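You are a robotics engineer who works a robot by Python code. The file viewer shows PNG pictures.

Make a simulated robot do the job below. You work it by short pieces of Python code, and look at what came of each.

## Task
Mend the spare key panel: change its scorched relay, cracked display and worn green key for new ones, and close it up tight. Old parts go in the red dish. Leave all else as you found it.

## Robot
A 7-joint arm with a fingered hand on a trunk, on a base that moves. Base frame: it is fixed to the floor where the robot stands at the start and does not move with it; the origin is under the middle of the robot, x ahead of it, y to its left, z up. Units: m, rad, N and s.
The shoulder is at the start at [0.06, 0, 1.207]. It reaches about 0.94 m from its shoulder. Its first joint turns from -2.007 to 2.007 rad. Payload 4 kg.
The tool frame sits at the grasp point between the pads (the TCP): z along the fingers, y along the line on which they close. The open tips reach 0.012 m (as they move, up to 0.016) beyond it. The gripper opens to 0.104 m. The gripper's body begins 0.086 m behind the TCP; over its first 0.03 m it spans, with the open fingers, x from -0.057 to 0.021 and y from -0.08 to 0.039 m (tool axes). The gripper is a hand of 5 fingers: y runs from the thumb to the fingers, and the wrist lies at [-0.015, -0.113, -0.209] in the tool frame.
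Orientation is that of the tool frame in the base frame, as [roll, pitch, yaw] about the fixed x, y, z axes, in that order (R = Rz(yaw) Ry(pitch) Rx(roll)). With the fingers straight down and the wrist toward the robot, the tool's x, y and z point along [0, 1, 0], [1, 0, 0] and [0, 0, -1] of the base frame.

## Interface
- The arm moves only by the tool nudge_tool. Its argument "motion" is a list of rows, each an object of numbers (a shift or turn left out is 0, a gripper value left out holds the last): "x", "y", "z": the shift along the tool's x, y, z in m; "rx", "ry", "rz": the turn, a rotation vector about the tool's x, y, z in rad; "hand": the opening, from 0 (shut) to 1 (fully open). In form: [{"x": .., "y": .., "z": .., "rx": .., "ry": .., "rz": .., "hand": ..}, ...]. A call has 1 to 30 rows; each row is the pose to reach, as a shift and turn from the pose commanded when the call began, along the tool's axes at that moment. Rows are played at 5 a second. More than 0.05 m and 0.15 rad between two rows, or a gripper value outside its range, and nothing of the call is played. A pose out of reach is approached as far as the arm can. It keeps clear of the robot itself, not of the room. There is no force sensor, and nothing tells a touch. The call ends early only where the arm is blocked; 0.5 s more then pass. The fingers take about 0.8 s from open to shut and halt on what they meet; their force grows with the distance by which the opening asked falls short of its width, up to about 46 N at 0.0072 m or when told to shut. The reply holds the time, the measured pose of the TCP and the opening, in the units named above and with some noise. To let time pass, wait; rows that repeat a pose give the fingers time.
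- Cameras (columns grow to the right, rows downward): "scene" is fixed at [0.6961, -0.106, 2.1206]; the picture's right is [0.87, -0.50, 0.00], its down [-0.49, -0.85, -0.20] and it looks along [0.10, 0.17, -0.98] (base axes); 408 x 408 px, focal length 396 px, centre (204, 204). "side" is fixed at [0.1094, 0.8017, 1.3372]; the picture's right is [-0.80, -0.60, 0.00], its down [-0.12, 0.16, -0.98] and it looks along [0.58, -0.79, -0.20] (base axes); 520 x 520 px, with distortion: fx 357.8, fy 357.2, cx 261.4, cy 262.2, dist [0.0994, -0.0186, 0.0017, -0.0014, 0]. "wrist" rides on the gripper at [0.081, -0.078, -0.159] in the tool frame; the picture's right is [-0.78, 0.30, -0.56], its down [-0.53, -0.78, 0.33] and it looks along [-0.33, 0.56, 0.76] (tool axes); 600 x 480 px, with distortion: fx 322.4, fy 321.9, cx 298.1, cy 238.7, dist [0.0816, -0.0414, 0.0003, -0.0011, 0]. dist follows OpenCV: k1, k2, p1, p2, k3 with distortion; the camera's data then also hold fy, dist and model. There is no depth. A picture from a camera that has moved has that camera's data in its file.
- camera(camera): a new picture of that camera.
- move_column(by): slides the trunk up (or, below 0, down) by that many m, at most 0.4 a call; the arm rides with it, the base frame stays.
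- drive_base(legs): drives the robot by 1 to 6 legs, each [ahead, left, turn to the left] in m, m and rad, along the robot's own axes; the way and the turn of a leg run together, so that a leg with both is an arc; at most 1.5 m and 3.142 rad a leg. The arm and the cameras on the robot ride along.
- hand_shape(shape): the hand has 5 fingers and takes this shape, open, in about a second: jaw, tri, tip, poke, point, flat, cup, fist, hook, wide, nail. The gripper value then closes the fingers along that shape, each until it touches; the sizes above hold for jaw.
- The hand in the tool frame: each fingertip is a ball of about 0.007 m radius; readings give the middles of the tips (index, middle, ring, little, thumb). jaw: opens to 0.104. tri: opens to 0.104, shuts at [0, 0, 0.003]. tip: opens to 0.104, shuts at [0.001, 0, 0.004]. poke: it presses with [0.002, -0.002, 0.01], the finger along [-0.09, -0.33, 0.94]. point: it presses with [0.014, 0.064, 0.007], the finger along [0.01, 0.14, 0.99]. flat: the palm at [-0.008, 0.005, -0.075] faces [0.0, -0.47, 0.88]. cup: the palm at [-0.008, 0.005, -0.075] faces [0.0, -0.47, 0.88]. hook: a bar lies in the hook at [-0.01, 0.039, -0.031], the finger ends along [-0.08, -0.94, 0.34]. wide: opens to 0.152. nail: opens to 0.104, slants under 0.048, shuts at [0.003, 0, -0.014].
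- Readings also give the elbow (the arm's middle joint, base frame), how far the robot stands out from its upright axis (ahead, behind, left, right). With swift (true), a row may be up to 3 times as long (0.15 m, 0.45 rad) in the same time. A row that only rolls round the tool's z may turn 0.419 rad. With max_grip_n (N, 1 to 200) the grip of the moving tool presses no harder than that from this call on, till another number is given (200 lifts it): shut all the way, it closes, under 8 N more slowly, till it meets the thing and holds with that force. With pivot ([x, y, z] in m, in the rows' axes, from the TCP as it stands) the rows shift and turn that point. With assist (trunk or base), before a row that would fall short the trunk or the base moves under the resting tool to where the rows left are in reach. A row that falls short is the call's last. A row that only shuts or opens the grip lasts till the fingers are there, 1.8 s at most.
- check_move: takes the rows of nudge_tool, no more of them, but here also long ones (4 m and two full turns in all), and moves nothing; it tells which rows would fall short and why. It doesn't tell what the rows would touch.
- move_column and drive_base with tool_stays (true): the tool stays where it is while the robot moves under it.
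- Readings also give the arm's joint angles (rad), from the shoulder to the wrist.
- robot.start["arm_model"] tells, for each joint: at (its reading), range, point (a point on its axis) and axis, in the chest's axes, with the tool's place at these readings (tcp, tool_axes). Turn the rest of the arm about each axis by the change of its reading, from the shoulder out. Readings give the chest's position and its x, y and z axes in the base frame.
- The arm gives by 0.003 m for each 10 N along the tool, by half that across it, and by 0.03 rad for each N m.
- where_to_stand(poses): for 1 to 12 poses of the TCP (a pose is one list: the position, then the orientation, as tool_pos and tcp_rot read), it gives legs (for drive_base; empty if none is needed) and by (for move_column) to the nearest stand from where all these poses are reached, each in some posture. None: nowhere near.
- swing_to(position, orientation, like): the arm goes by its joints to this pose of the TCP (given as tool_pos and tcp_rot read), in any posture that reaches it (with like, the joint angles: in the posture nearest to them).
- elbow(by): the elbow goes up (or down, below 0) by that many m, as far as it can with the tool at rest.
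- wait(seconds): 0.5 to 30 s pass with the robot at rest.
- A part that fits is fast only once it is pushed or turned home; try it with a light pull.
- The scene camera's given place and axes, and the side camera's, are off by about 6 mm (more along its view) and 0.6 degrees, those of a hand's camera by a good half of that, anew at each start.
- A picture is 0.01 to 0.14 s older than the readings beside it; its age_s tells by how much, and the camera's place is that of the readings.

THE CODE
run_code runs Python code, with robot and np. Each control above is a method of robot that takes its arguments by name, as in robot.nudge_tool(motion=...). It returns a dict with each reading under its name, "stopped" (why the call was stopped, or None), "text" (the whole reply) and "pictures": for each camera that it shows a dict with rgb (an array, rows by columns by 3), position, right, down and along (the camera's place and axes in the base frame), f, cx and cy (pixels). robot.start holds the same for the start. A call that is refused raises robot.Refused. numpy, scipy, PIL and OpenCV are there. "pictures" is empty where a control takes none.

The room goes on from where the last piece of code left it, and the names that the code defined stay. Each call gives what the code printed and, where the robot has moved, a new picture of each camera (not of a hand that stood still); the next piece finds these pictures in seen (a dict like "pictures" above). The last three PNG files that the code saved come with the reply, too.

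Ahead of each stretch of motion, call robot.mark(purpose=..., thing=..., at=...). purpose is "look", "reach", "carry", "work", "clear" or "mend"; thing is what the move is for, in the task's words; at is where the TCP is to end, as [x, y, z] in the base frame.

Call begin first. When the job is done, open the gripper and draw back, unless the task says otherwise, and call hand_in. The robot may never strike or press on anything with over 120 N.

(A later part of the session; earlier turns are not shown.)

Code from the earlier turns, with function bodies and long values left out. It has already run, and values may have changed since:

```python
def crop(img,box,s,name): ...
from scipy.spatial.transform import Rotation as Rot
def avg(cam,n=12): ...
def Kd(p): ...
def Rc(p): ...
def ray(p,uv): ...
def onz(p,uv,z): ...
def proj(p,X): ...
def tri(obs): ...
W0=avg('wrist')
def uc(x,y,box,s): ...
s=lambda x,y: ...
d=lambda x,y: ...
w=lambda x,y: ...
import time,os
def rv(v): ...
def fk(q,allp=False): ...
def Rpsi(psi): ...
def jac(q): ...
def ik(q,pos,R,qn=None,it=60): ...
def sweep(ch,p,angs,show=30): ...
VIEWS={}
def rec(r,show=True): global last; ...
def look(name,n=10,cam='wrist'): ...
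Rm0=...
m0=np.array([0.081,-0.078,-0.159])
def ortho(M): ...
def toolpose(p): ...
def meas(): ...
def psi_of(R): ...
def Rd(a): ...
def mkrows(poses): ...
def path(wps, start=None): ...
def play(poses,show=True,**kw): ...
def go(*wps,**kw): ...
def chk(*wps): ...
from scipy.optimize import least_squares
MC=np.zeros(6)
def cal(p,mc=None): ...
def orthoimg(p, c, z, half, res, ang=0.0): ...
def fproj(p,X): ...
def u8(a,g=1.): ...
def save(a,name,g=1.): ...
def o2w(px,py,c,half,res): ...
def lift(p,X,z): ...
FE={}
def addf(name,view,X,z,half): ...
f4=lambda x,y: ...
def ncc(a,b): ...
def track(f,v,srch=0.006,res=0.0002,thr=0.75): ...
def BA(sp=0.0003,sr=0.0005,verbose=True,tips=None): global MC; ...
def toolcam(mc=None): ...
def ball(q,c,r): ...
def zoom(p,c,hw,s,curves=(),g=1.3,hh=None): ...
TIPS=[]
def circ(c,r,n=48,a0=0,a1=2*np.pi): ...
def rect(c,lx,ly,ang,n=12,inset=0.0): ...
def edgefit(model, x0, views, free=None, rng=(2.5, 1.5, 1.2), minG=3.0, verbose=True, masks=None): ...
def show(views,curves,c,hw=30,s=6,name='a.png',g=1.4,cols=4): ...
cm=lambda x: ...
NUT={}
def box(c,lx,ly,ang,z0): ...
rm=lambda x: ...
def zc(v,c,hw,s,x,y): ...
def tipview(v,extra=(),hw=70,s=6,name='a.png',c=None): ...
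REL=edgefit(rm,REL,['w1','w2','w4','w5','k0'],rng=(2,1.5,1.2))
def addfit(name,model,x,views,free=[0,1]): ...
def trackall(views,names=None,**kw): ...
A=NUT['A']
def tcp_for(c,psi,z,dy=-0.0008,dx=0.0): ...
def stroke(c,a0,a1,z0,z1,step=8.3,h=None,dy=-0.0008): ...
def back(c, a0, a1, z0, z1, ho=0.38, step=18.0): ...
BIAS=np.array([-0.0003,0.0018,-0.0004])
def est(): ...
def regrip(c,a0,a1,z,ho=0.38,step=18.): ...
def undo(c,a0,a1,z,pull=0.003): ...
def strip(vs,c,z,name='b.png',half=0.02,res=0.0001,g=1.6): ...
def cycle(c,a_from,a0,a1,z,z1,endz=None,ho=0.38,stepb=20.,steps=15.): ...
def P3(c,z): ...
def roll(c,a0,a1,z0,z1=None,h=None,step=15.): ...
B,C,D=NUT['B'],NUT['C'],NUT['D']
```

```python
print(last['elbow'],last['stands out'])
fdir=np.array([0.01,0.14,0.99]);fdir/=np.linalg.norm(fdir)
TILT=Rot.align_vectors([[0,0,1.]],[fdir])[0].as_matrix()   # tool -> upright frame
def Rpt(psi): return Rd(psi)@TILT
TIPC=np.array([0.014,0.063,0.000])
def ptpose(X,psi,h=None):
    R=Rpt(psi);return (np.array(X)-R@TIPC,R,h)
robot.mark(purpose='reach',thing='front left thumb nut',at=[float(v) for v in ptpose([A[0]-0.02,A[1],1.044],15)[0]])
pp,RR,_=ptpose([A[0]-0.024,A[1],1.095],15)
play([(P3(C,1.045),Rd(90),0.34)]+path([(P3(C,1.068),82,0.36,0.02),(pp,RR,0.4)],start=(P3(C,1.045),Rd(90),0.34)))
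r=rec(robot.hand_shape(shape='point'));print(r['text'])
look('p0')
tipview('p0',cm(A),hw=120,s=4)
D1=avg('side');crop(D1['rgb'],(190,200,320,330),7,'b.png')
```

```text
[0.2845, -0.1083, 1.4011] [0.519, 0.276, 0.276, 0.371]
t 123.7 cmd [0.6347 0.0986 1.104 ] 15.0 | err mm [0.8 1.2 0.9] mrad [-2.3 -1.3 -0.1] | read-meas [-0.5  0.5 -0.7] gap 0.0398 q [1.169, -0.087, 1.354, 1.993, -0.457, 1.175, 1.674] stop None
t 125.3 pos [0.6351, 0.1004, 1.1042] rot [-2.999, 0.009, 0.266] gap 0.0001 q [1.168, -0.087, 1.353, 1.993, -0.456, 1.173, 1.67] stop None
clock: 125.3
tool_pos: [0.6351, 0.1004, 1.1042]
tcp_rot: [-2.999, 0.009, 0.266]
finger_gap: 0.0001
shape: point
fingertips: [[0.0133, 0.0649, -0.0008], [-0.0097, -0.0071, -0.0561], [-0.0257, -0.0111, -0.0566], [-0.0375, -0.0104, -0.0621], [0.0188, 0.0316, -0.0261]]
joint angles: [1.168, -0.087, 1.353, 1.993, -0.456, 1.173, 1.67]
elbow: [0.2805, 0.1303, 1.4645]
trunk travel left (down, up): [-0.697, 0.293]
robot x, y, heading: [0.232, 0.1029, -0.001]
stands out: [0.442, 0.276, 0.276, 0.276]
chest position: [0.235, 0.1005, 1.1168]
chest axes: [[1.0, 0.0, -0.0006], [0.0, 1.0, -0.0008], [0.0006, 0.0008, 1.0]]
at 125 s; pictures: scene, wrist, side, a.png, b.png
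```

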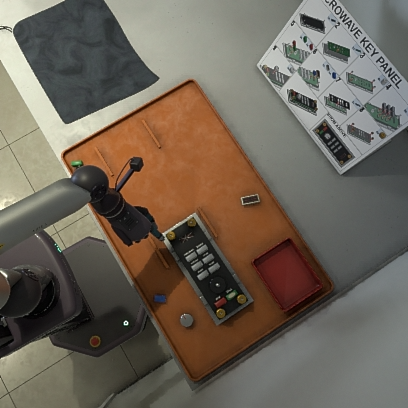

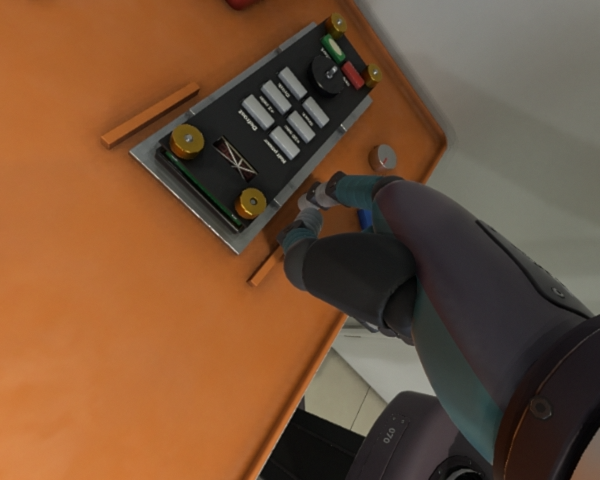

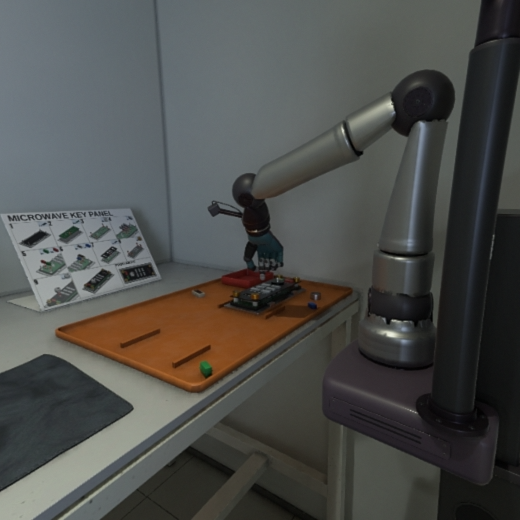

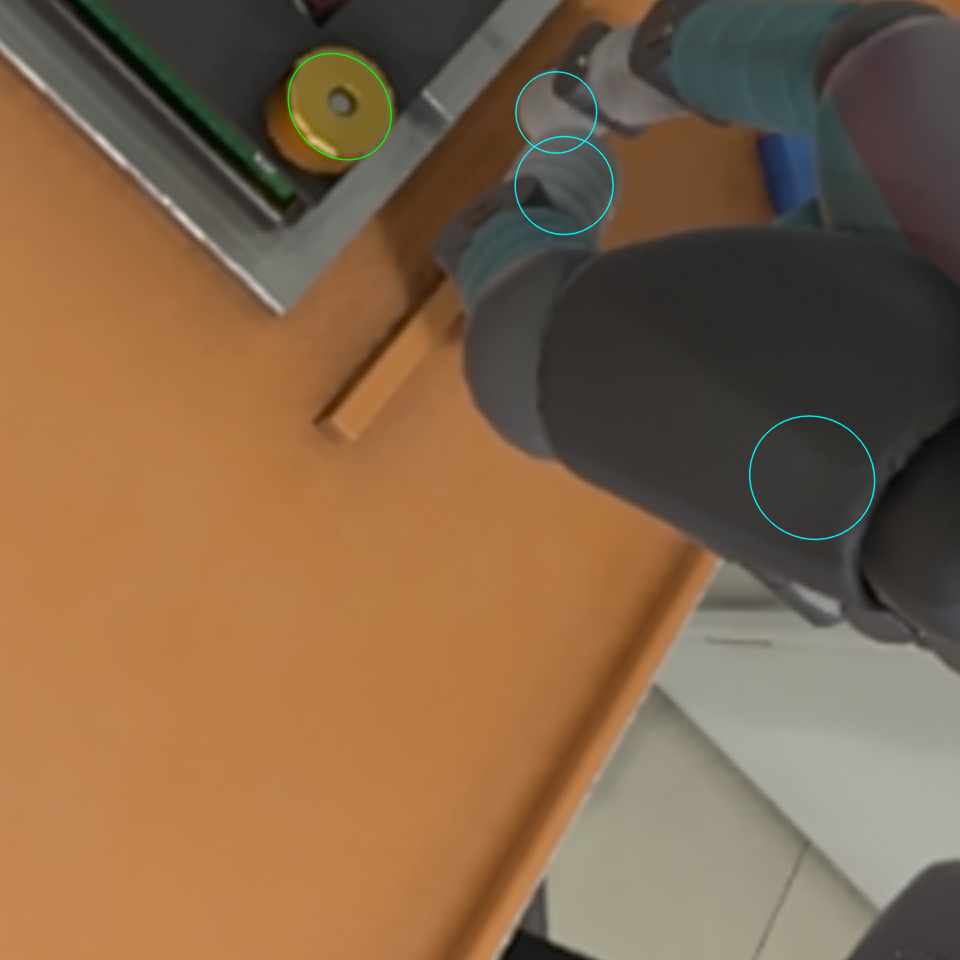

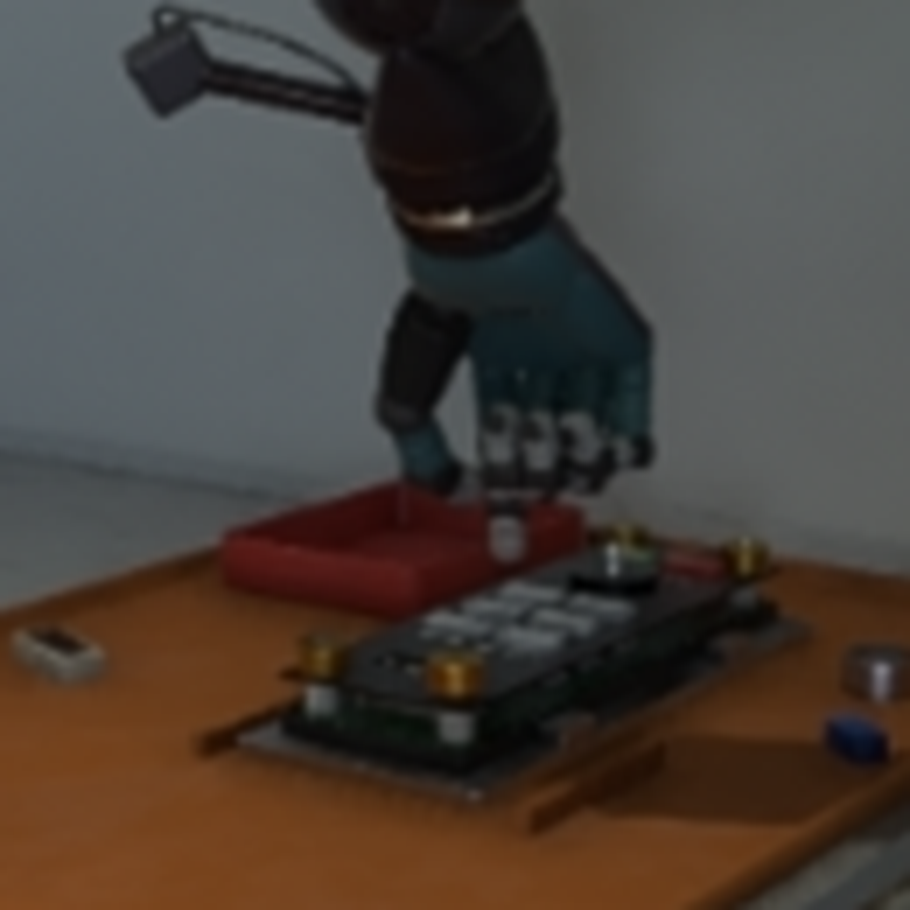

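```python
def tpose(p):
    tp,R=toolpose(p);e=p.get('e',np.zeros(6));return tp+e[:3],rv(e[3:])@R
def cal(p,mc=None):
    if p['rgb'].shape[1]!=600: return p
    mc=MC if mc is None else mc
    tp,R=tpose(p);q=dict(p);q['position']=tp+R@(m0+mc[:3]);M=R@rv(mc[3:])@Rm0
    q['right'],q['down'],q['along']=M.T;return q
from scipy.sparse import lil_matrix
def BA(sp=0.0006,sr=0.0015,verbose=True,tips=None,sig=0.25):
    global MC,BIAS
    names=[n for n in FE if len(FE[n]['obs'])>1];views=sorted({v for n in names for v in FE[n]['obs']})
    TP={v:toolpose(VIEWS[v]) for v in views};RD=np.array([np.array(VIEWS[v]['st']['tool_pos'])-TP[v][0] for v in views])
    IDX={v:[i for i,n in enumerate(names) if v in FE[n]['obs']] for v in views};OB={v:np.array([FE[names[i]]['obs'][v] for i in IDX[v]]) for v in views}
    nb=9+6*len(views);intr={k:W0[k] for k in('f','fy','cx','cy','dist')}
    def res(x,det=False):
        E=x[9:nb].reshape(-1,6);Xs=x[nb:].reshape(-1,3);Rm=rv(x[3:6])@Rm0
        r=[x[:3]/0.003,x[3:6]/0.006,(E/np.r_[[sp]*3,[sr]*3]).ravel(),((RD-x[6:9]-E[:,:3])/sp).ravel()];D={}
        for i,v in enumerate(views):
            tp,R=TP[v];R2=rv(E[i,3:])@R;q=dict(intr);q['position']=tp+E[i,:3]+R2@(m0+x[:3]);q['right'],q['down'],q['along']=(R2@Rm).T
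            e=fproj(q,Xs[IDX[v]])-OB[v];r.append(e.ravel()/sig);D[v]=(e,[names[j] for j in IDX[v]])
        if tips:
            e=fproj(toolcam(x[:6]),np.array([t[0] for t in tips]))-np.array([t[1] for t in tips]);r.append(e.ravel()/1.0);D['tips']=(e,[])
        return D if det else np.concatenate(r)
    x0=np.r_[MC,BIAS,np.concatenate([VIEWS[v].get('e',np.zeros(6)) for v in views]),np.concatenate([FE[n]['X'] for n in names])]
    s=least_squares(res,x0,x_scale=1e-3,loss='soft_l1',f_scale=1.5,max_nfev=25);x=s.x;MC=x[:6].copy();BIAS=x[6:9].copy()
    for i,n in enumerate(names):FE[n]['X']=x[nb+3*i:nb+3*i+3]
    for i,v in enumerate(views):VIEWS[v]['e']=x[9+6*i:15+6*i].copy()
    D=res(x,True)
    if verbose:
        cov=np.linalg.inv(s.jac.T@s.jac)
        print('cost',s.cost,'MC',MC*1e3,'sd',np.sqrt(np.diag(cov))[:6]*1e3,'bias',BIAS*1e3)
        for i,v in enumerate(views):
            st=VIEWS[v]['st'];ce=np.round((tpose(VIEWS[v])[0]-st['cmd'][0])*1e3,1) if 'cmd' in st else ''
            print(v,len(D[v][0]),'rms',round(float(np.sqrt((D[v][0]**2).mean())),2),'e',np.round(x[9+6*i:15+6*i]*1e3,1),'true-cmd',ce,[n for n,e in zip(D[v][1],D[v][0]) if np.abs(e).max()>0.6])
        if tips:print('tips',np.round(D['tips'][0],1).tolist())
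        for n in names:print(n,FE[n]['X'],len(FE[n]['obs']))
    return D
newv=['a1','a2','a3','b0','b1','d0','d1','c0','c1','p0']
lab=['half','defr','s10','m1','snack','drink','start','stop']
trackall(newv,names=lab+['crack','ell'],srch=0.004,thr=0.85)
addfit('nB',cm,B,['a1','a3','b0','p0']);addfit('nC',cm,C,['d0','d1','c0','p0']);addfit('nD',cm,D,['d0','c0','p0']);addfit('relayc',rm,REL,['a1','a3'])
t0=time.time();DD=BA(tips=TIPS);print(time.time()-t0)
```

```text
cost 161.12641173207794 MC [-0.3362 -1.3761 -0.8424  1.9171 -5.4138  1.3935] sd [0.237  0.2203 0.4433 0.853  0.9266 0.8944] bias [-0.4259  1.5285 -0.5675]
a0 10 rms 0.27 e [-0.7 -0.3 -0.3 -0.7  0.5 -1.8] true-cmd [-1.1 -1.1 -0.2] ['nB']
a1 10 rms 0.84 e [ 1.1  0.1 -0.7  0.4 -1.2  1.6] true-cmd [-0.1 -0.7 -0.2] ['nB']
a2 3 rms 0.11 e [ 0.4 -0.3  0.2  0.  -0.2 -0.3] true-cmd [ 0.4  1.  -0.1] []
a3 10 rms 0.25 e [-0.4  0.9  0.9 -0.5  0.2 -1.9] true-cmd [ 0.6 -0.1 -0.4] ['nB']
b0 1 rms 0.04 e [-0.1 -1.1  0.4  0.  -0.  -0. ] true-cmd [-0.4 -0.7  0. ] []
b1 4 rms 0.23 e [ 0.2 -1.   0.6  0.3 -0.1 -0.3] true-cmd [ 0.2 -0.4 -0.2] []
c0 5 rms 0.15 e [-0.2 -1.   0.9 -0.1  0.1  0.1] true-cmd [0.7 0.2 0.8] []
c1 8 rms 0.08 e [-0.6 -0.2 -0.1  0.   0.1  0.7] true-cmd [-0.8  0.4  0.9] []
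d0 6 rms 0.19 e [-0.   0.7 -0.8 -0.1 -0.4  1.4] true-cmd [-0.3  0.2  0. ] []
d1 8 rms 0.13 e [-0.  -0.3 -0.7 -1.5  0.1  1. ] true-cmd [-0.1 -0.3 -0.6] []
k0 7 rms 0.16 e [ 0.8 -0.1  0.  -0.2  1.  -0.9] true-cmd [-1.  -0.  -0.1] []
k1 7 rms 0.12 e [ 0.9 -0.5  0.1 -0.3  1.  -0.3] true-cmd [-0.2  0.5 -0. ] []
k2 7 rms 0.08 e [-1.1  1.1  0.   0.1  0.5  1.6] true-cmd [-1.1 -0.  -0.7] []
k3 5 rms 0.04 e [ 0.3  0.9  0.1 -0.1 -0.1  1.3] true-cmd [-0.9  0.  -0. ] []
k4 5 rms 0.07 e [-0.7  0.6 -0.2 -0.2 -0.   0.9] true-cmd [-1.2 -0.3  0.5] []
k5 6 rms 0.12 e [ 0.5  0.8 -0.1 -0.8 -1.2 -0. ] true-cmd [-1.   0.2 -0.2] []
p0 11 rms 0.16 e [-0.6 -0.8 -0.2  0.   0.5  0.7] true-cmd  []
w0 9 rms 0.09 e [ 0.3 -0.2 -0.3  0.3  1.9  1.2] true-cmd  []
w1 13 rms 0.15 e [ 0.4  0.  -0.3 -0.3  0.5 -1. ] true-cmd  []
w2 13 rms 0.16 e [-0.5  0.3  0.4  0.7  0.1 -0.8] true-cmd  []
w3 12 rms 0.17 e [-0.6  0.1  1.   1.2 -0.8 -1. ] true-cmd  []
w4 13 rms 0.25 e [ 0.2  0.2  0.1  0.  -0.6 -0.8] true-cmd [-1.6  0.1  0. ] []
w5 10 rms 0.32 e [ 0.3  0.2 -0.6  0.3  0.5 -2.2] true-cmd [-0.2 -1.7 -0.6] ['ell']
tips [[-0.2, 0.4], [-0.5, 0.4], [0.2, -0.3], [1.1, -1.1], [-1.5, -0.4], [2.1, -1.2], [-0.5, 0.7], [-0.0, 0.2], [0.0, 0.2]]
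half [ 0.7073 -0.0192  1.0328] 11
defr [ 0.7424 -0.0174  1.0328] 12
s10 [ 0.7089 -0.0482  1.0327] 15
m1 [ 0.7435 -0.0465  1.0327] 16
snack [ 0.7098 -0.0773  1.0326] 16
drink [ 0.7452 -0.0756  1.0326] 17
crack [0.7188 0.0187 1.0288] 8
ptr [ 0.7306 -0.1238  1.0595] 3
ell [ 0.7488 -0.1741  1.0378] 14
start [ 0.7497 -0.1607  1.0326] 11
stop [ 0.7148 -0.1624  1.0326] 10
relayc [ 0.5784 -0.0854  1.0074] 13
nA [0.6885 0.0424 1.0443] 5
nB [0.7536 0.0457 1.0446] 9
nC [ 0.7004 -0.1991  1.0437] 8
nD [ 0.7662 -0.1958  1.0438] 15
6.817924737930298
at 125 s; pictures: none, as the robot has not moved
```

```python
ZP=1.0327
for n,xy in dict(A=(0.6883,0.0423),B=(0.7538,0.0457),C=(0.7005,-0.1992),D=(0.7661,-0.1958)).items(): NUT[n]=np.array([*xy,1.0442,0.0112])
A,B,C,D=[NUT[n] for n in 'ABCD']
TIPC=np.array([0.0135,0.0645,-0.0003])
def localize(v,names=None,srch=0.003,thr=0.8,verbose=False):
    p=VIEWS[v];p.pop('e',None);st=p['st'];tp,R=toolpose(p);rd=np.array(st['tool_pos'])-BIAS-tp
    p['e']=np.r_[rd/2,0,0,0];obs=[]
    for n in (names or LOCF):
        if FE[n]['ref']==v: obs.append((FE[n]['X'],FE[n]['uv'],n));continue
        t=track(FE[n],v,srch=srch,thr=thr)
        if t is not None:obs.append((FE[n]['X'],t[0],n))
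    def res(e):
        p['e']=e;r=[(e[:3]-rd/2)/0.00045,e[3:]/0.0013]
        if obs:r.append((fproj(cal(p),np.array([o[0] for o in obs]))-np.array([o[1] for o in obs])).ravel()/0.25)
        return np.concatenate(r)
    s=least_squares(res,p['e'].copy(),x_scale=1e-3,loss='soft_l1');p['e']=s.x
    if verbose:print(v,'loc',[o[2] for o in obs],'rms',np.round(np.sqrt((s.fun[6:]**2).mean())*0.25,2) if obs else None,'true-cmd',np.round((tpose(p)[0]-st['cmd'][0])*1e3,1) if 'cmd' in st else '')
    return tpose(p)
LOCF=lab+['crack']
def nutz(v,c,z0):
    x=edgefit(cm,[c[0],c[1],z0,0.0113],[v],free=[2],rng=(4,2.5,1.5,1.2),verbose=False);return x[2]
def orbit(c,psi,z0,z1,turns,sg=1,r=0.0165,ph=180.,n=12,rout=0.023):
    X=lambda a,rr,z:[c[0]+rr*np.cos(np.radians(a)),c[1]+rr*np.sin(np.radians(a)),z]
    N=int(round(turns*n));out=[]
    for i in range(1,N+1):
        rr=r if 1<i<N else ((r+0.001) if i==1 else rout)
        out.append(ptpose(X(ph+sg*360*i/n,rr,z0+(z1-z0)*i/N),psi))
    return out
def ptgo(*pts):
    return path([(ptpose(X,psi)[0],Rpt(psi),None,st) for X,psi,st in pts])
play(ptgo(([A[0]-0.023,A[1],1.058],15,0.02),([A[0]-0.023,A[1],1.044],15,0.007)))
look('p1');localize('p1',verbose=True);z1=nutz('p1',A,1.0474);print(z1,last['fingertips'][0])
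robot.mark(purpose='work',thing='front left thumb nut',at=[float(v) for v in ptpose([A[0]-0.023,A[1],1.046],15)[0]])
play(orbit(A,15,1.044,1.046,2))
look('p2');localize('p2',verbose=True);z2=nutz('p2',A,1.0485);print(z2,last['fingertips'][0])
show(['p1','p2'],[circ(P3(A,z1),0.0113),(circ(P3(A,z2),0.0113),(255,255,0))],P3(A,1.046),hw=45,s=8)
```

```text
t 127.3 cmd [0.6358 0.1005 1.0529] 15.0 | err mm [-0.5 -0.4 -0. ] mrad [ 1.9 -1.5  2.7] | read-meas [-0.9  1.3 -0.5] gap 0.0001 q [0.942, 0.195, 1.29, 2.08, -0.756, 1.187, 2.009] stop None
p1 loc ['half', 'defr', 's10', 'm1', 'crack'] rms 0.24 true-cmd [-0.1 -0.7 -0. ]
1.0477910737781748 [0.0139, 0.0635, -0.0005]
t 132.9 cmd [0.6358 0.1005 1.0549] 15.0 | err mm [-0.2 -0.8  0.5] mrad [ 0.5 -1.6  3.3] | read-meas [ 0.8  2.4 -1.1] gap 0.0001 q [0.962, 0.202, 1.312, 2.075, -0.759, 1.197, 2.011] stop None
p2 loc ['half', 'defr', 's10', 'm1', 'crack'] rms 0.27 true-cmd [ 0.6 -0.5  0.1]
1.047837591076205 [0.0127, 0.0629, -0.0002]
at 133 s; pictures: scene, wrist, side, a.png
```

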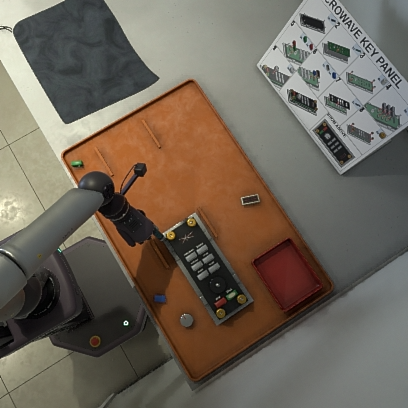

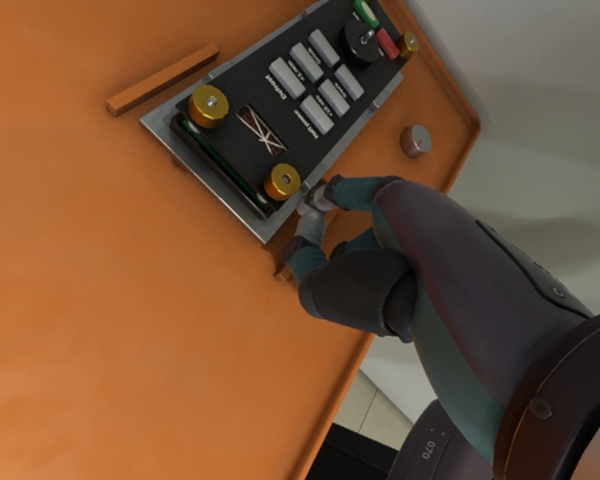

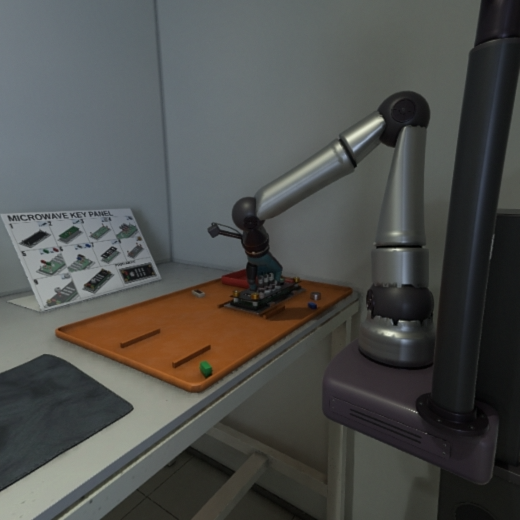

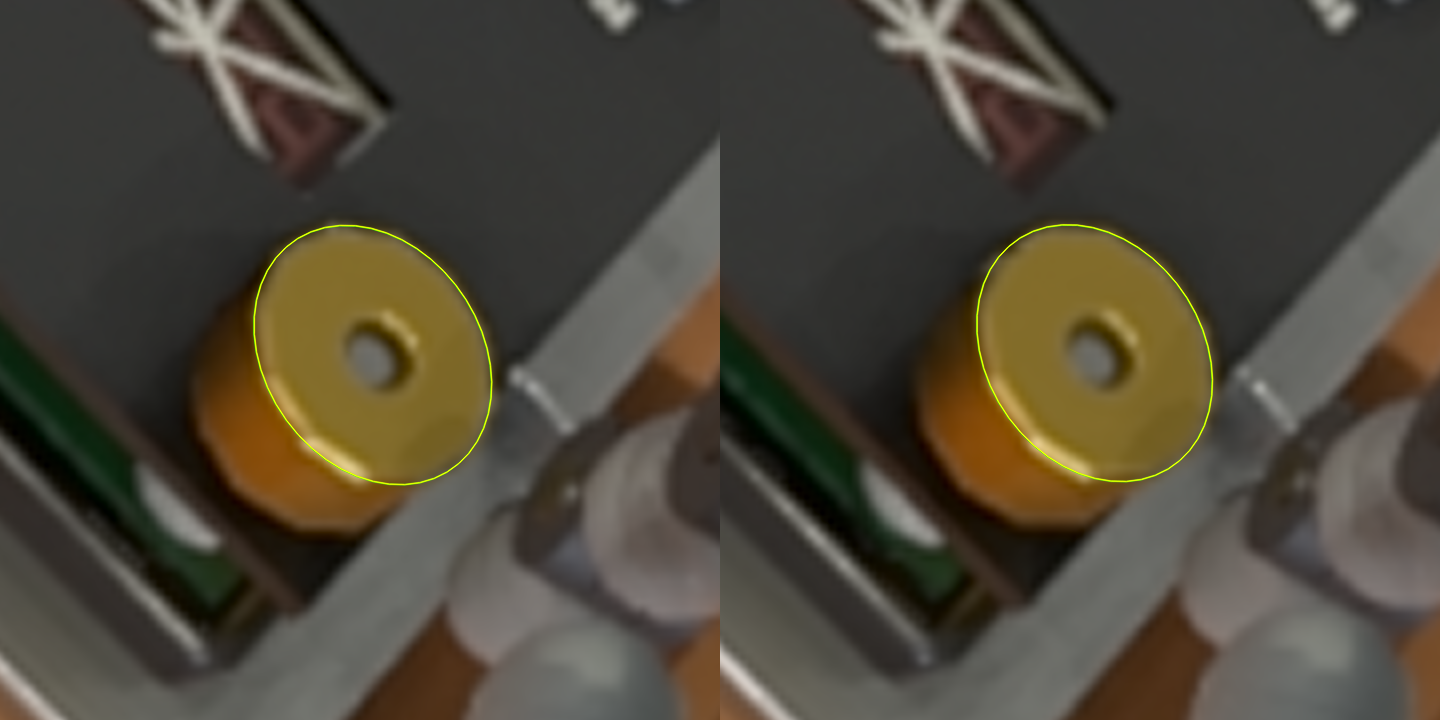

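```python
play(orbit(A,15,1.045,1.045,1,r=0.0135,rout=0.0135))
look('p3');localize('p3',verbose=True);z3=nutz('p3',A,1.0485);print(z3,last['fingertips'][0])
tp,R=tpose(VIEWS['p3']);print('tip rel. nut',tp+R@last['fingertips'][0]-P3(A,z3))
strip(['p1','p2','p3'],A,1.0478,half=0.022)
```

```text
t 135.9 cmd [0.6453 0.1005 1.0539] 15.0 | err mm [-0.9 -0.6 -0.1] mrad [-1.   3.2 -4.1] | read-meas [-0.8  0.4 -0.6] gap 0.0959 q [0.904, 0.25, 1.269, 2.049, -0.796, 1.223, 2.037] stop None
p3 loc ['half', 'defr', 's10', 'm1', 'crack'] rms 0.28 true-cmd [-0.9 -1.6 -0.1]
1.0485279645251517 [0.0118, 0.0652, -0.0006]
tip rel. nut [-0.0161 -0.0029 -0.0035]
at 136 s; pictures: scene, wrist, side, b.png
```

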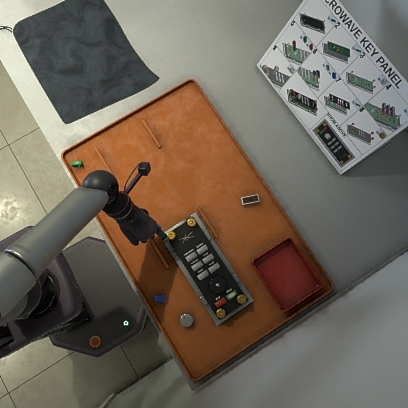

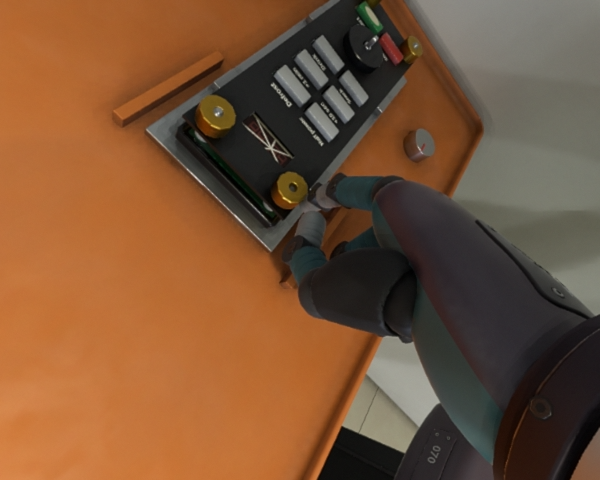

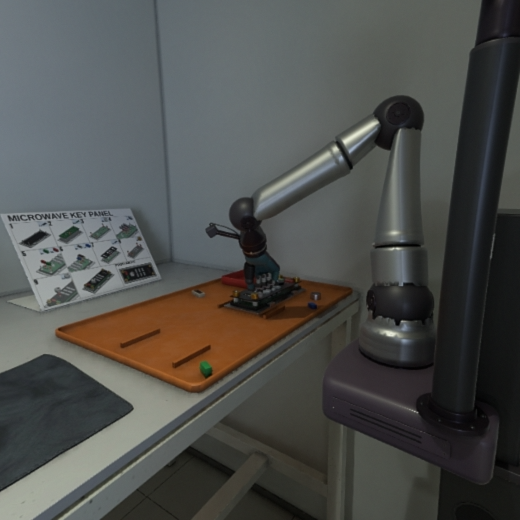

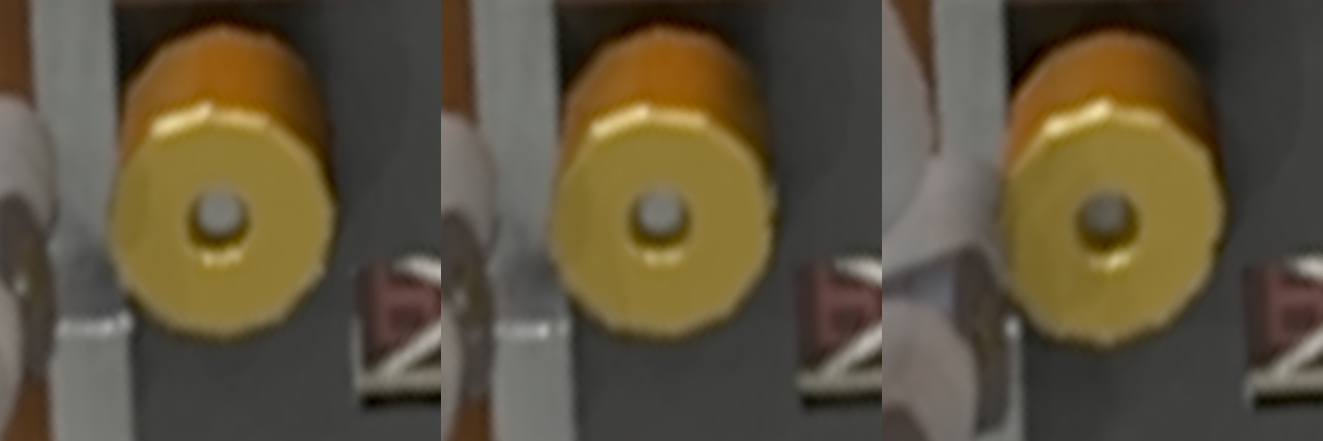

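```python
def spin(c,psi,z0,z1,turns,sg=1,r=0.013,ph=180.,n=10,last_r=None):
    X=lambda a,rr,z:[c[0]+rr*np.cos(np.radians(a)),c[1]+rr*np.sin(np.radians(a)),z]
    N=int(round(turns*n))
    return [ptpose(X(ph+sg*360*i/n,r if (i<N or last_r is None) else last_r,z0+(z1-z0)*i/N),psi) for i in range(1,N+1)]
def spun(c,zguess,nm):
    look(nm,6);localize(nm);z=nutz(nm,c,zguess);tp,R=tpose(VIEWS[nm])
    print(nm,'nut top',round(z,4),'rise mm',round((z-1.0444)*1e3,1),'tip rel',np.round((tp+R@last['fingertips'][0]-P3(c,z))*1e3,1));return z
play(spin(A,15,1.045,1.0475,3));z=spun(A,1.051,'p4')
strip(['p3','p4'],A,1.05,half=0.025)
```

```text
t 142.8 cmd [0.6458 0.1005 1.0564] 15.0 | err mm [-1.   0.6  0.1] mrad [-2.5  6.1 -4.1] | read-meas [ 0.4 -1.1  0.2] gap 0.0959 q [0.908, 0.251, 1.276, 2.042, -0.796, 1.234, 2.033] stop None
p4 nut top 1.0484 rise mm 4.0 tip rel [-18.2   1.6  -1.7]
at 143 s; pictures: scene, wrist, side, b.png
```

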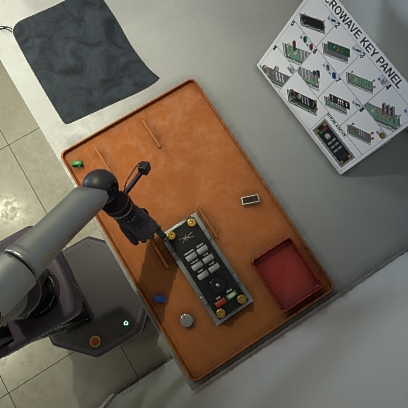

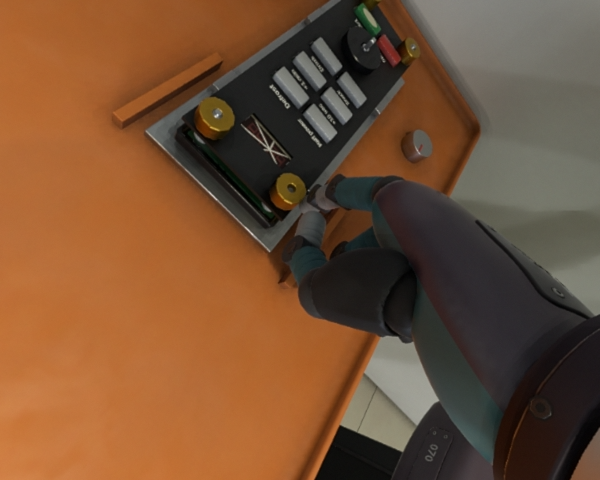

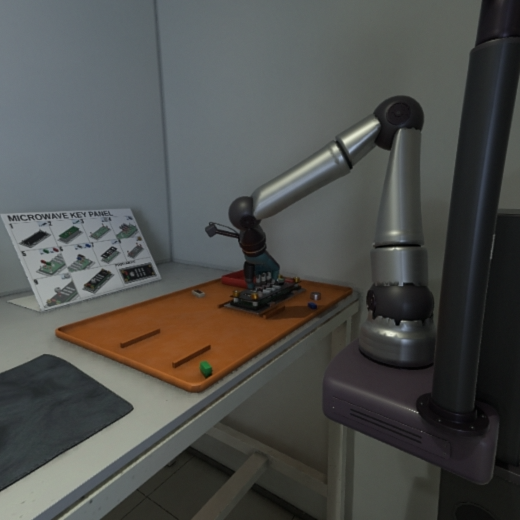

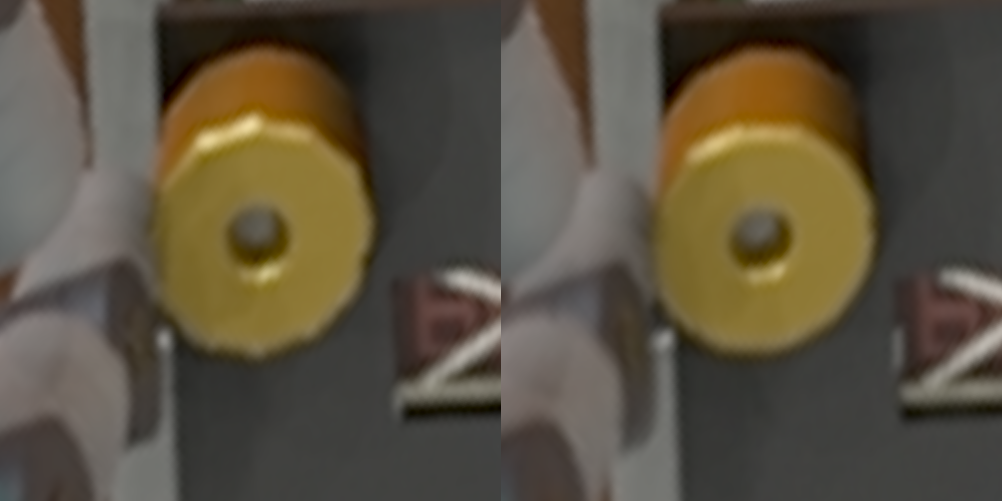

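```python
robot.mark(purpose='work',thing='back left thumb nut',at=[float(v) for v in ptpose([B[0]-0.013,B[1],1.043],15)[0]])
s=spin(A,15,1.047,1.045,0.5,last_r=0.016)+[ptpose([A[0]+0.03,A[1]+0.003,1.043],15),ptpose([B[0]-0.021,B[1]+0.002,1.0414],15)]+spin(B,15,1.0412,1.0425,2)
play(s);z=spun(B,1.046,'p5')
play(spin(B,15,z-0.0035,z-0.0015,2));z=spun(B,z+0.0016,'p6')
strip(['p4','p5','p6'],B,1.047,half=0.022)
```

```text
t 149.3 cmd [0.7113 0.1039 1.0514] 15.0 | err mm [ 1.5  0.7 -0.4] mrad [-1.8  2.8  0.7] | read-meas [-1.2  1.2  0.4] gap 0.0959 q [0.677, 0.489, 1.124, 1.843, -0.967, 1.354, 2.087] stop None
p5 nut top 1.0443 rise mm -0.1 tip rel [-17.8   4.3  -2.5]
t 154.0 cmd [0.7113 0.1039 1.0517] 15.0 | err mm [ 0.5 -0.2 -0.3] mrad [-2.2  4.1 -2. ] | read-meas [-1.9  1.9 -1.6] gap 0.0959 q [0.679, 0.487, 1.126, 1.845, -0.963, 1.353, 2.087] stop None
p6 nut top 1.0452 rise mm 0.8 tip rel [-16.4   3.4  -4. ]
at 154 s; pictures: scene, wrist, side, b.png
```

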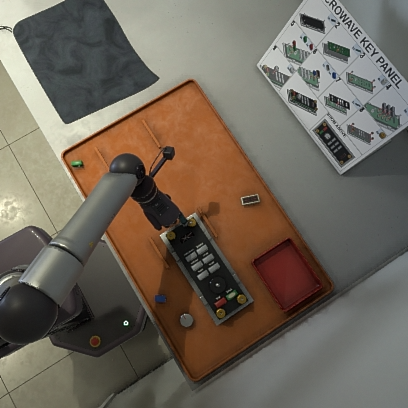

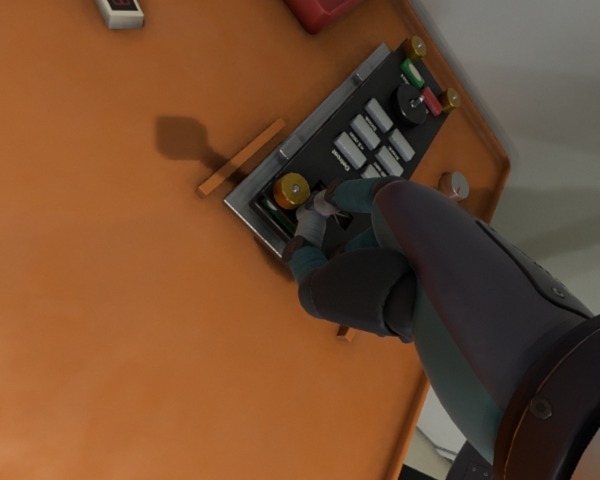

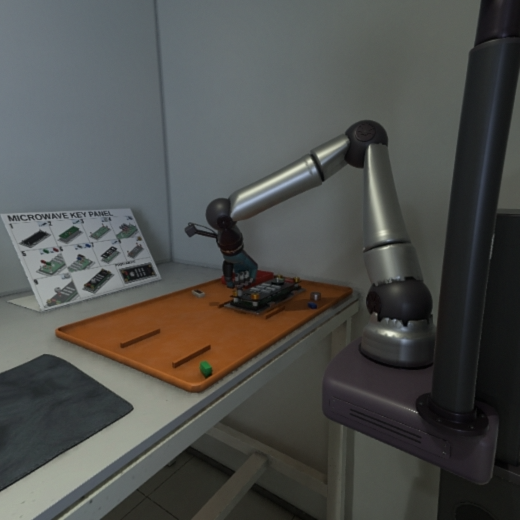

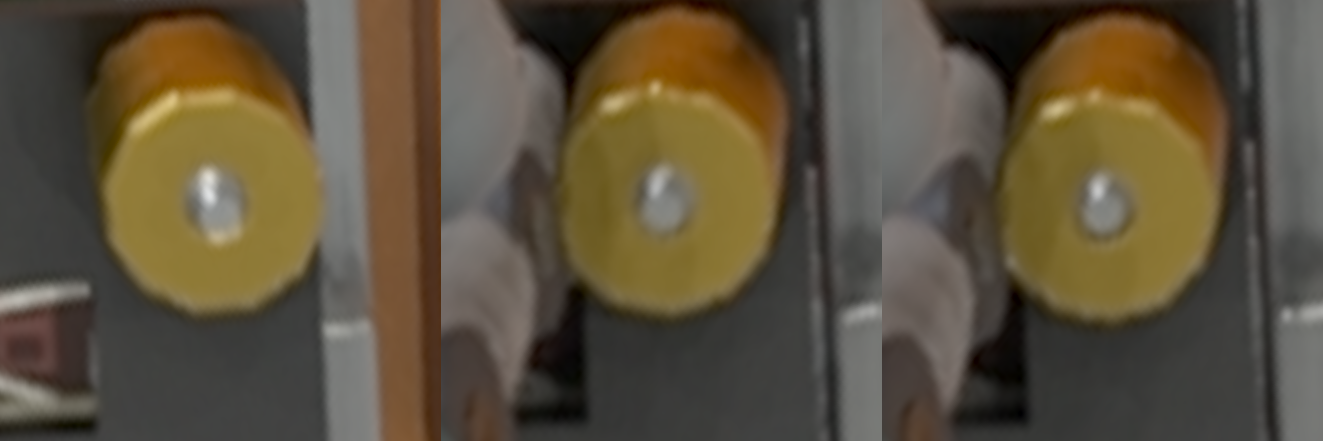

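```python
play(spin(B,15,z-0.004,z-0.003,2,r=0.010,n=12));z=spun(B,z+0.002,'p7');print(last['fingertips'][0])
strip(['p5','p6','p7'],B,1.047,half=0.022)
```

```text
t 159.5 cmd [0.7143 0.1039 1.051 ] 15.0 | err mm [-0.3 -0.6 -0.8] mrad [-3.1  4.1 -1.8] | read-meas [-1.2  1.6  1.2] gap 0.0959 q [0.668, 0.489, 1.114, 1.836, -0.963, 1.354, 2.084] stop None
p7 nut top 1.0459 rise mm 1.5 tip rel [-16.6   5.7  -4.8]
[0.0099, 0.0577, 0.0016]
at 159 s; pictures: scene, wrist, side, b.png
```

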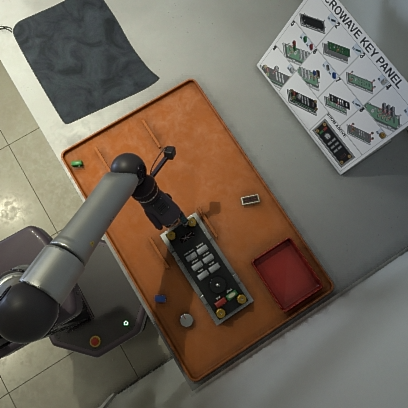

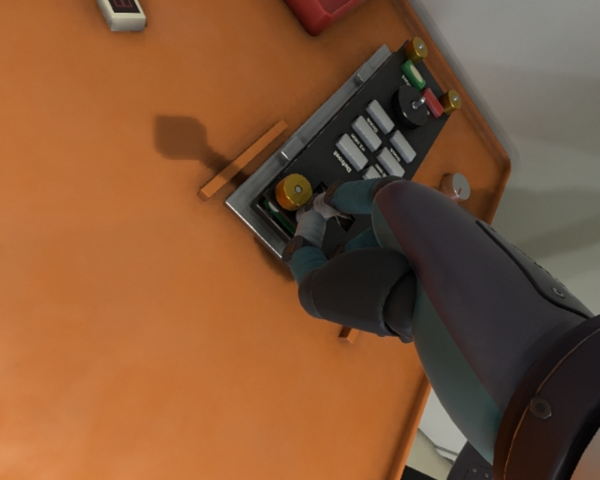

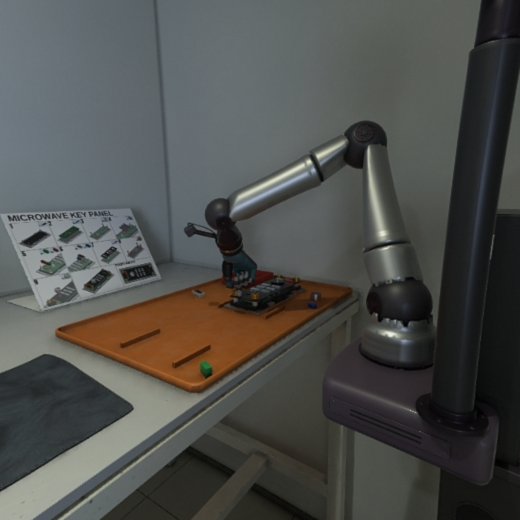

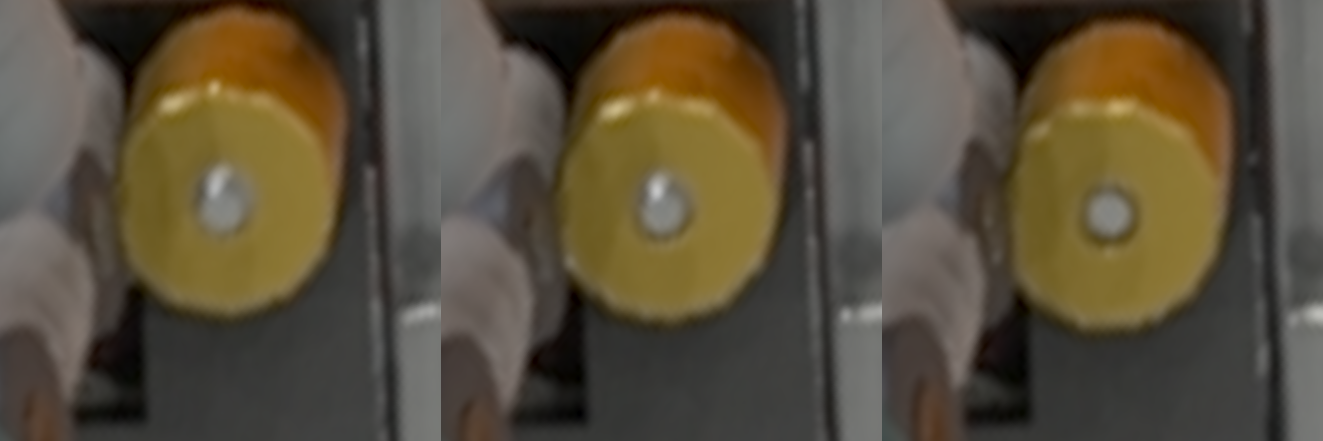

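```python
play(spin(B,15,1.042,1.0432,2,r=0.011,n=12),max_grip_n=200);z=spun(B,z+0.0015,'p8');print(last['fingertips'][0])
strip(['p6','p7','p8'],B,1.047,half=0.022)
```

```text
t 165.0 cmd [0.7133 0.1039 1.0521] 15.0 | err mm [0.3 0.1 0.3] mrad [-1.3  2.8  0.2] | read-meas [-0.8  1.3 -0.5] gap 0.0959 q [0.677, 0.492, 1.127, 1.836, -0.969, 1.36, 2.086] stop None
p8 nut top 1.0471 rise mm 2.7 tip rel [-16.1   2.3  -4.4]
[0.0092, 0.061, 0.0012]
at 165 s; pictures: scene, wrist, side, b.png
```

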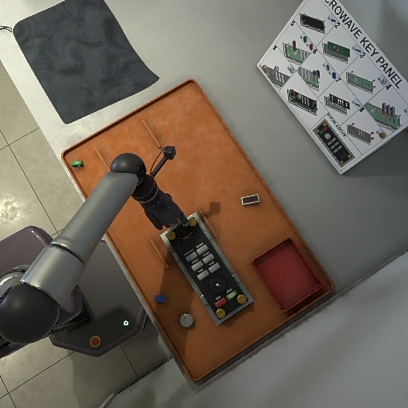

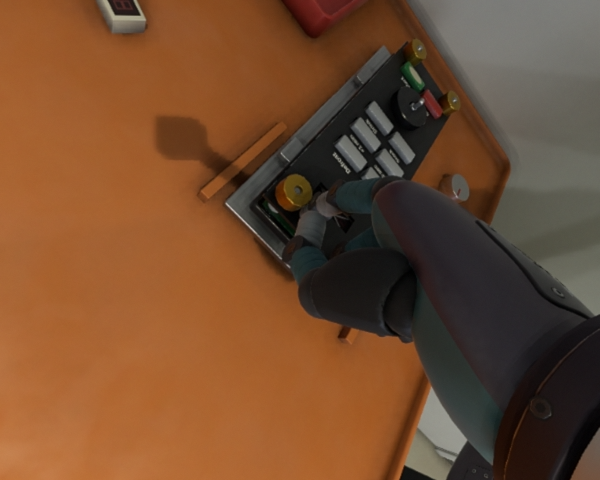

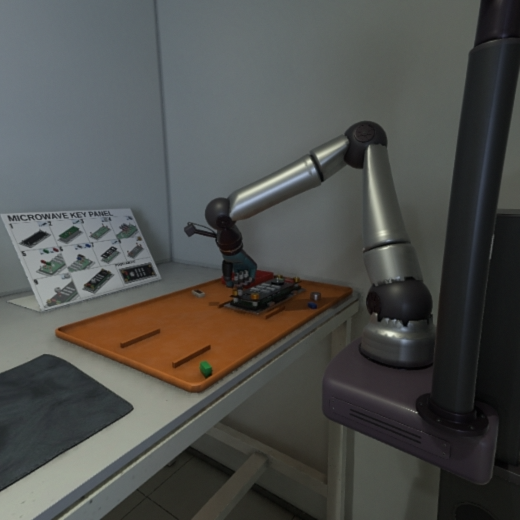

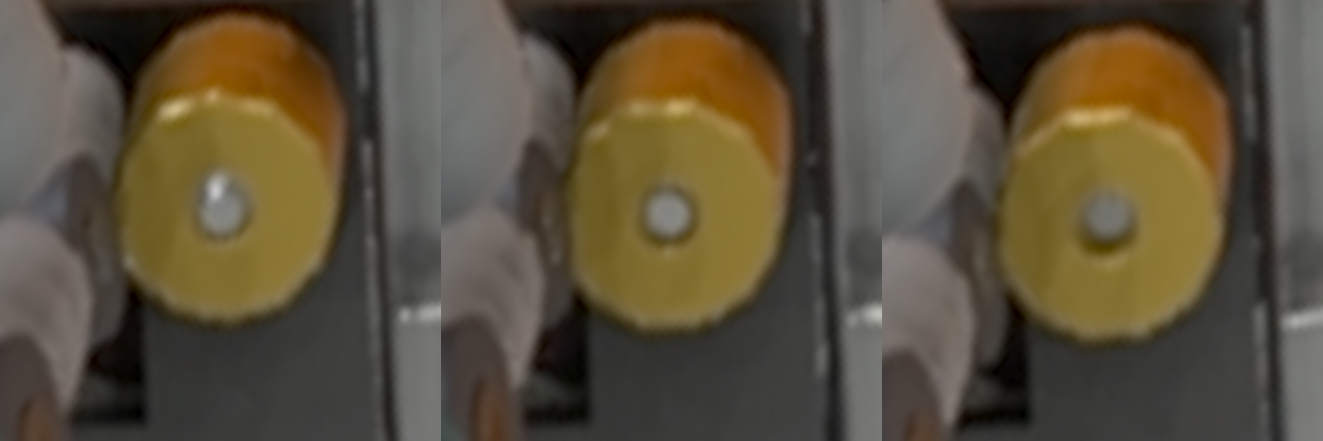

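```python
play(spin(B,15,1.043,1.0445,3,r=0.0113,n=10));z=spun(B,z+0.0015,'p9');print(last['fingertips'][0])
strip(['p7','p8','p9'],B,1.047,half=0.022)
```

```text
t 171.6 cmd [0.713  0.1039 1.0534] 15.0 | err mm [-0.5 -0.5  1. ] mrad [-3.6  4.4 -2.8] | read-meas [ 0.2  1.9 -2.5] gap 0.0959 q [0.679, 0.489, 1.131, 1.836, -0.963, 1.365, 2.086] stop None
p9 nut top 1.0485 rise mm 4.1 tip rel [-16.2   0.1  -3.8]
[0.01, 0.0629, -0.0003]
at 172 s; pictures: scene, wrist, side, b.png
```

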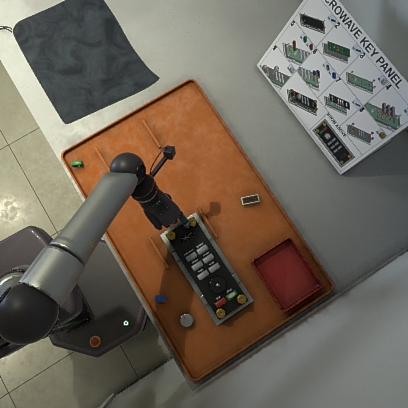

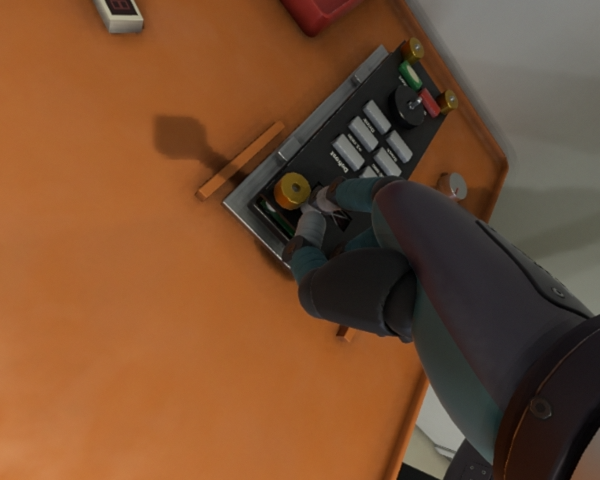

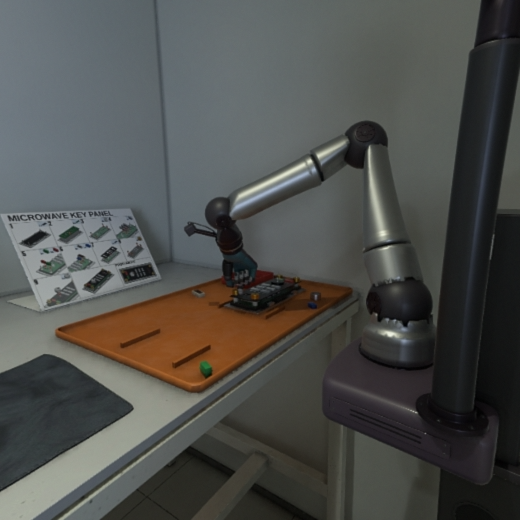

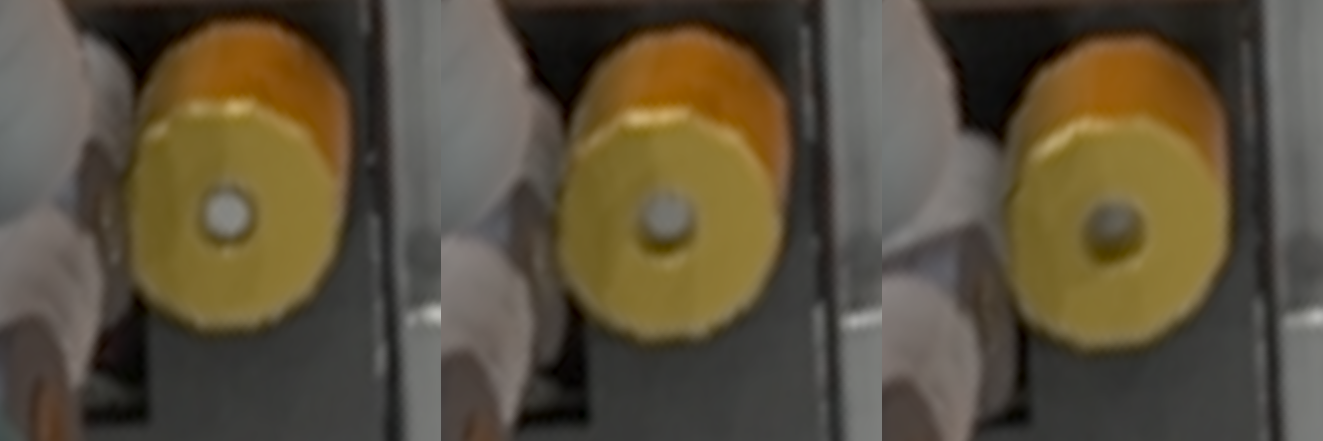

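```python
robot.mark(purpose='reach',thing='back right thumb nut',at=[float(v) for v in ptpose([D[0]-0.022,D[1],1.045],15)[0]])
play(ptgo(([B[0]-0.021,B[1],1.048],15,0.01),([B[0]-0.021,B[1]-0.01,1.066],15,0.025),([D[0]-0.022,D[1]+0.015,1.066],15,0.045),([D[0]-0.022,D[1],1.054],15,0.02),([D[0]-0.022,D[1],1.0448],15,0.005)))
z=spun(D,1.0445,'p10')
robot.mark(purpose='work',thing='back right thumb nut',at=[float(v) for v in ptpose([D[0]-0.012,D[1],1.045],15)[0]])
play([ptpose([D[0]-0.014,D[1],1.0448],15)]+spin(D,15,1.0448,1.0448,2,r=0.0115,n=12));z=spun(D,1.0455,'p11');print(last['fingertips'][0])
strip(['p10','p11'],D,1.045,half=0.035)
```

```text
t 175.4 cmd [ 0.7146 -0.1376  1.0537] 15.0 | err mm [ 0.8 -0.8  1.2] mrad [-2.3  3.   0.3] | read-meas [-0.4  2.2 -0.8] gap 0.0 q [1.185, 0.534, 1.052, 1.749, -1.061, 1.105, 1.566] stop None
p10 nut top 1.0438 rise mm -0.6 tip rel [-21.3   2.3   1.2]
t 181.1 cmd [ 0.7251 -0.1376  1.0537] 15.0 | err mm [-0.9 -0.6 -1.8] mrad [-1.   3.1  0.1] | read-meas [0.8 1.5 1.6] gap 0.0958 q [1.155, 0.56, 1.042, 1.717, -1.075, 1.124, 1.569] stop None
p11 nut top 1.0444 rise mm 0.0 tip rel [-16.4   2.2  -0.9]
[0.0095, 0.0606, 0.001]
at 181 s; pictures: scene, wrist, side, b.png
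```

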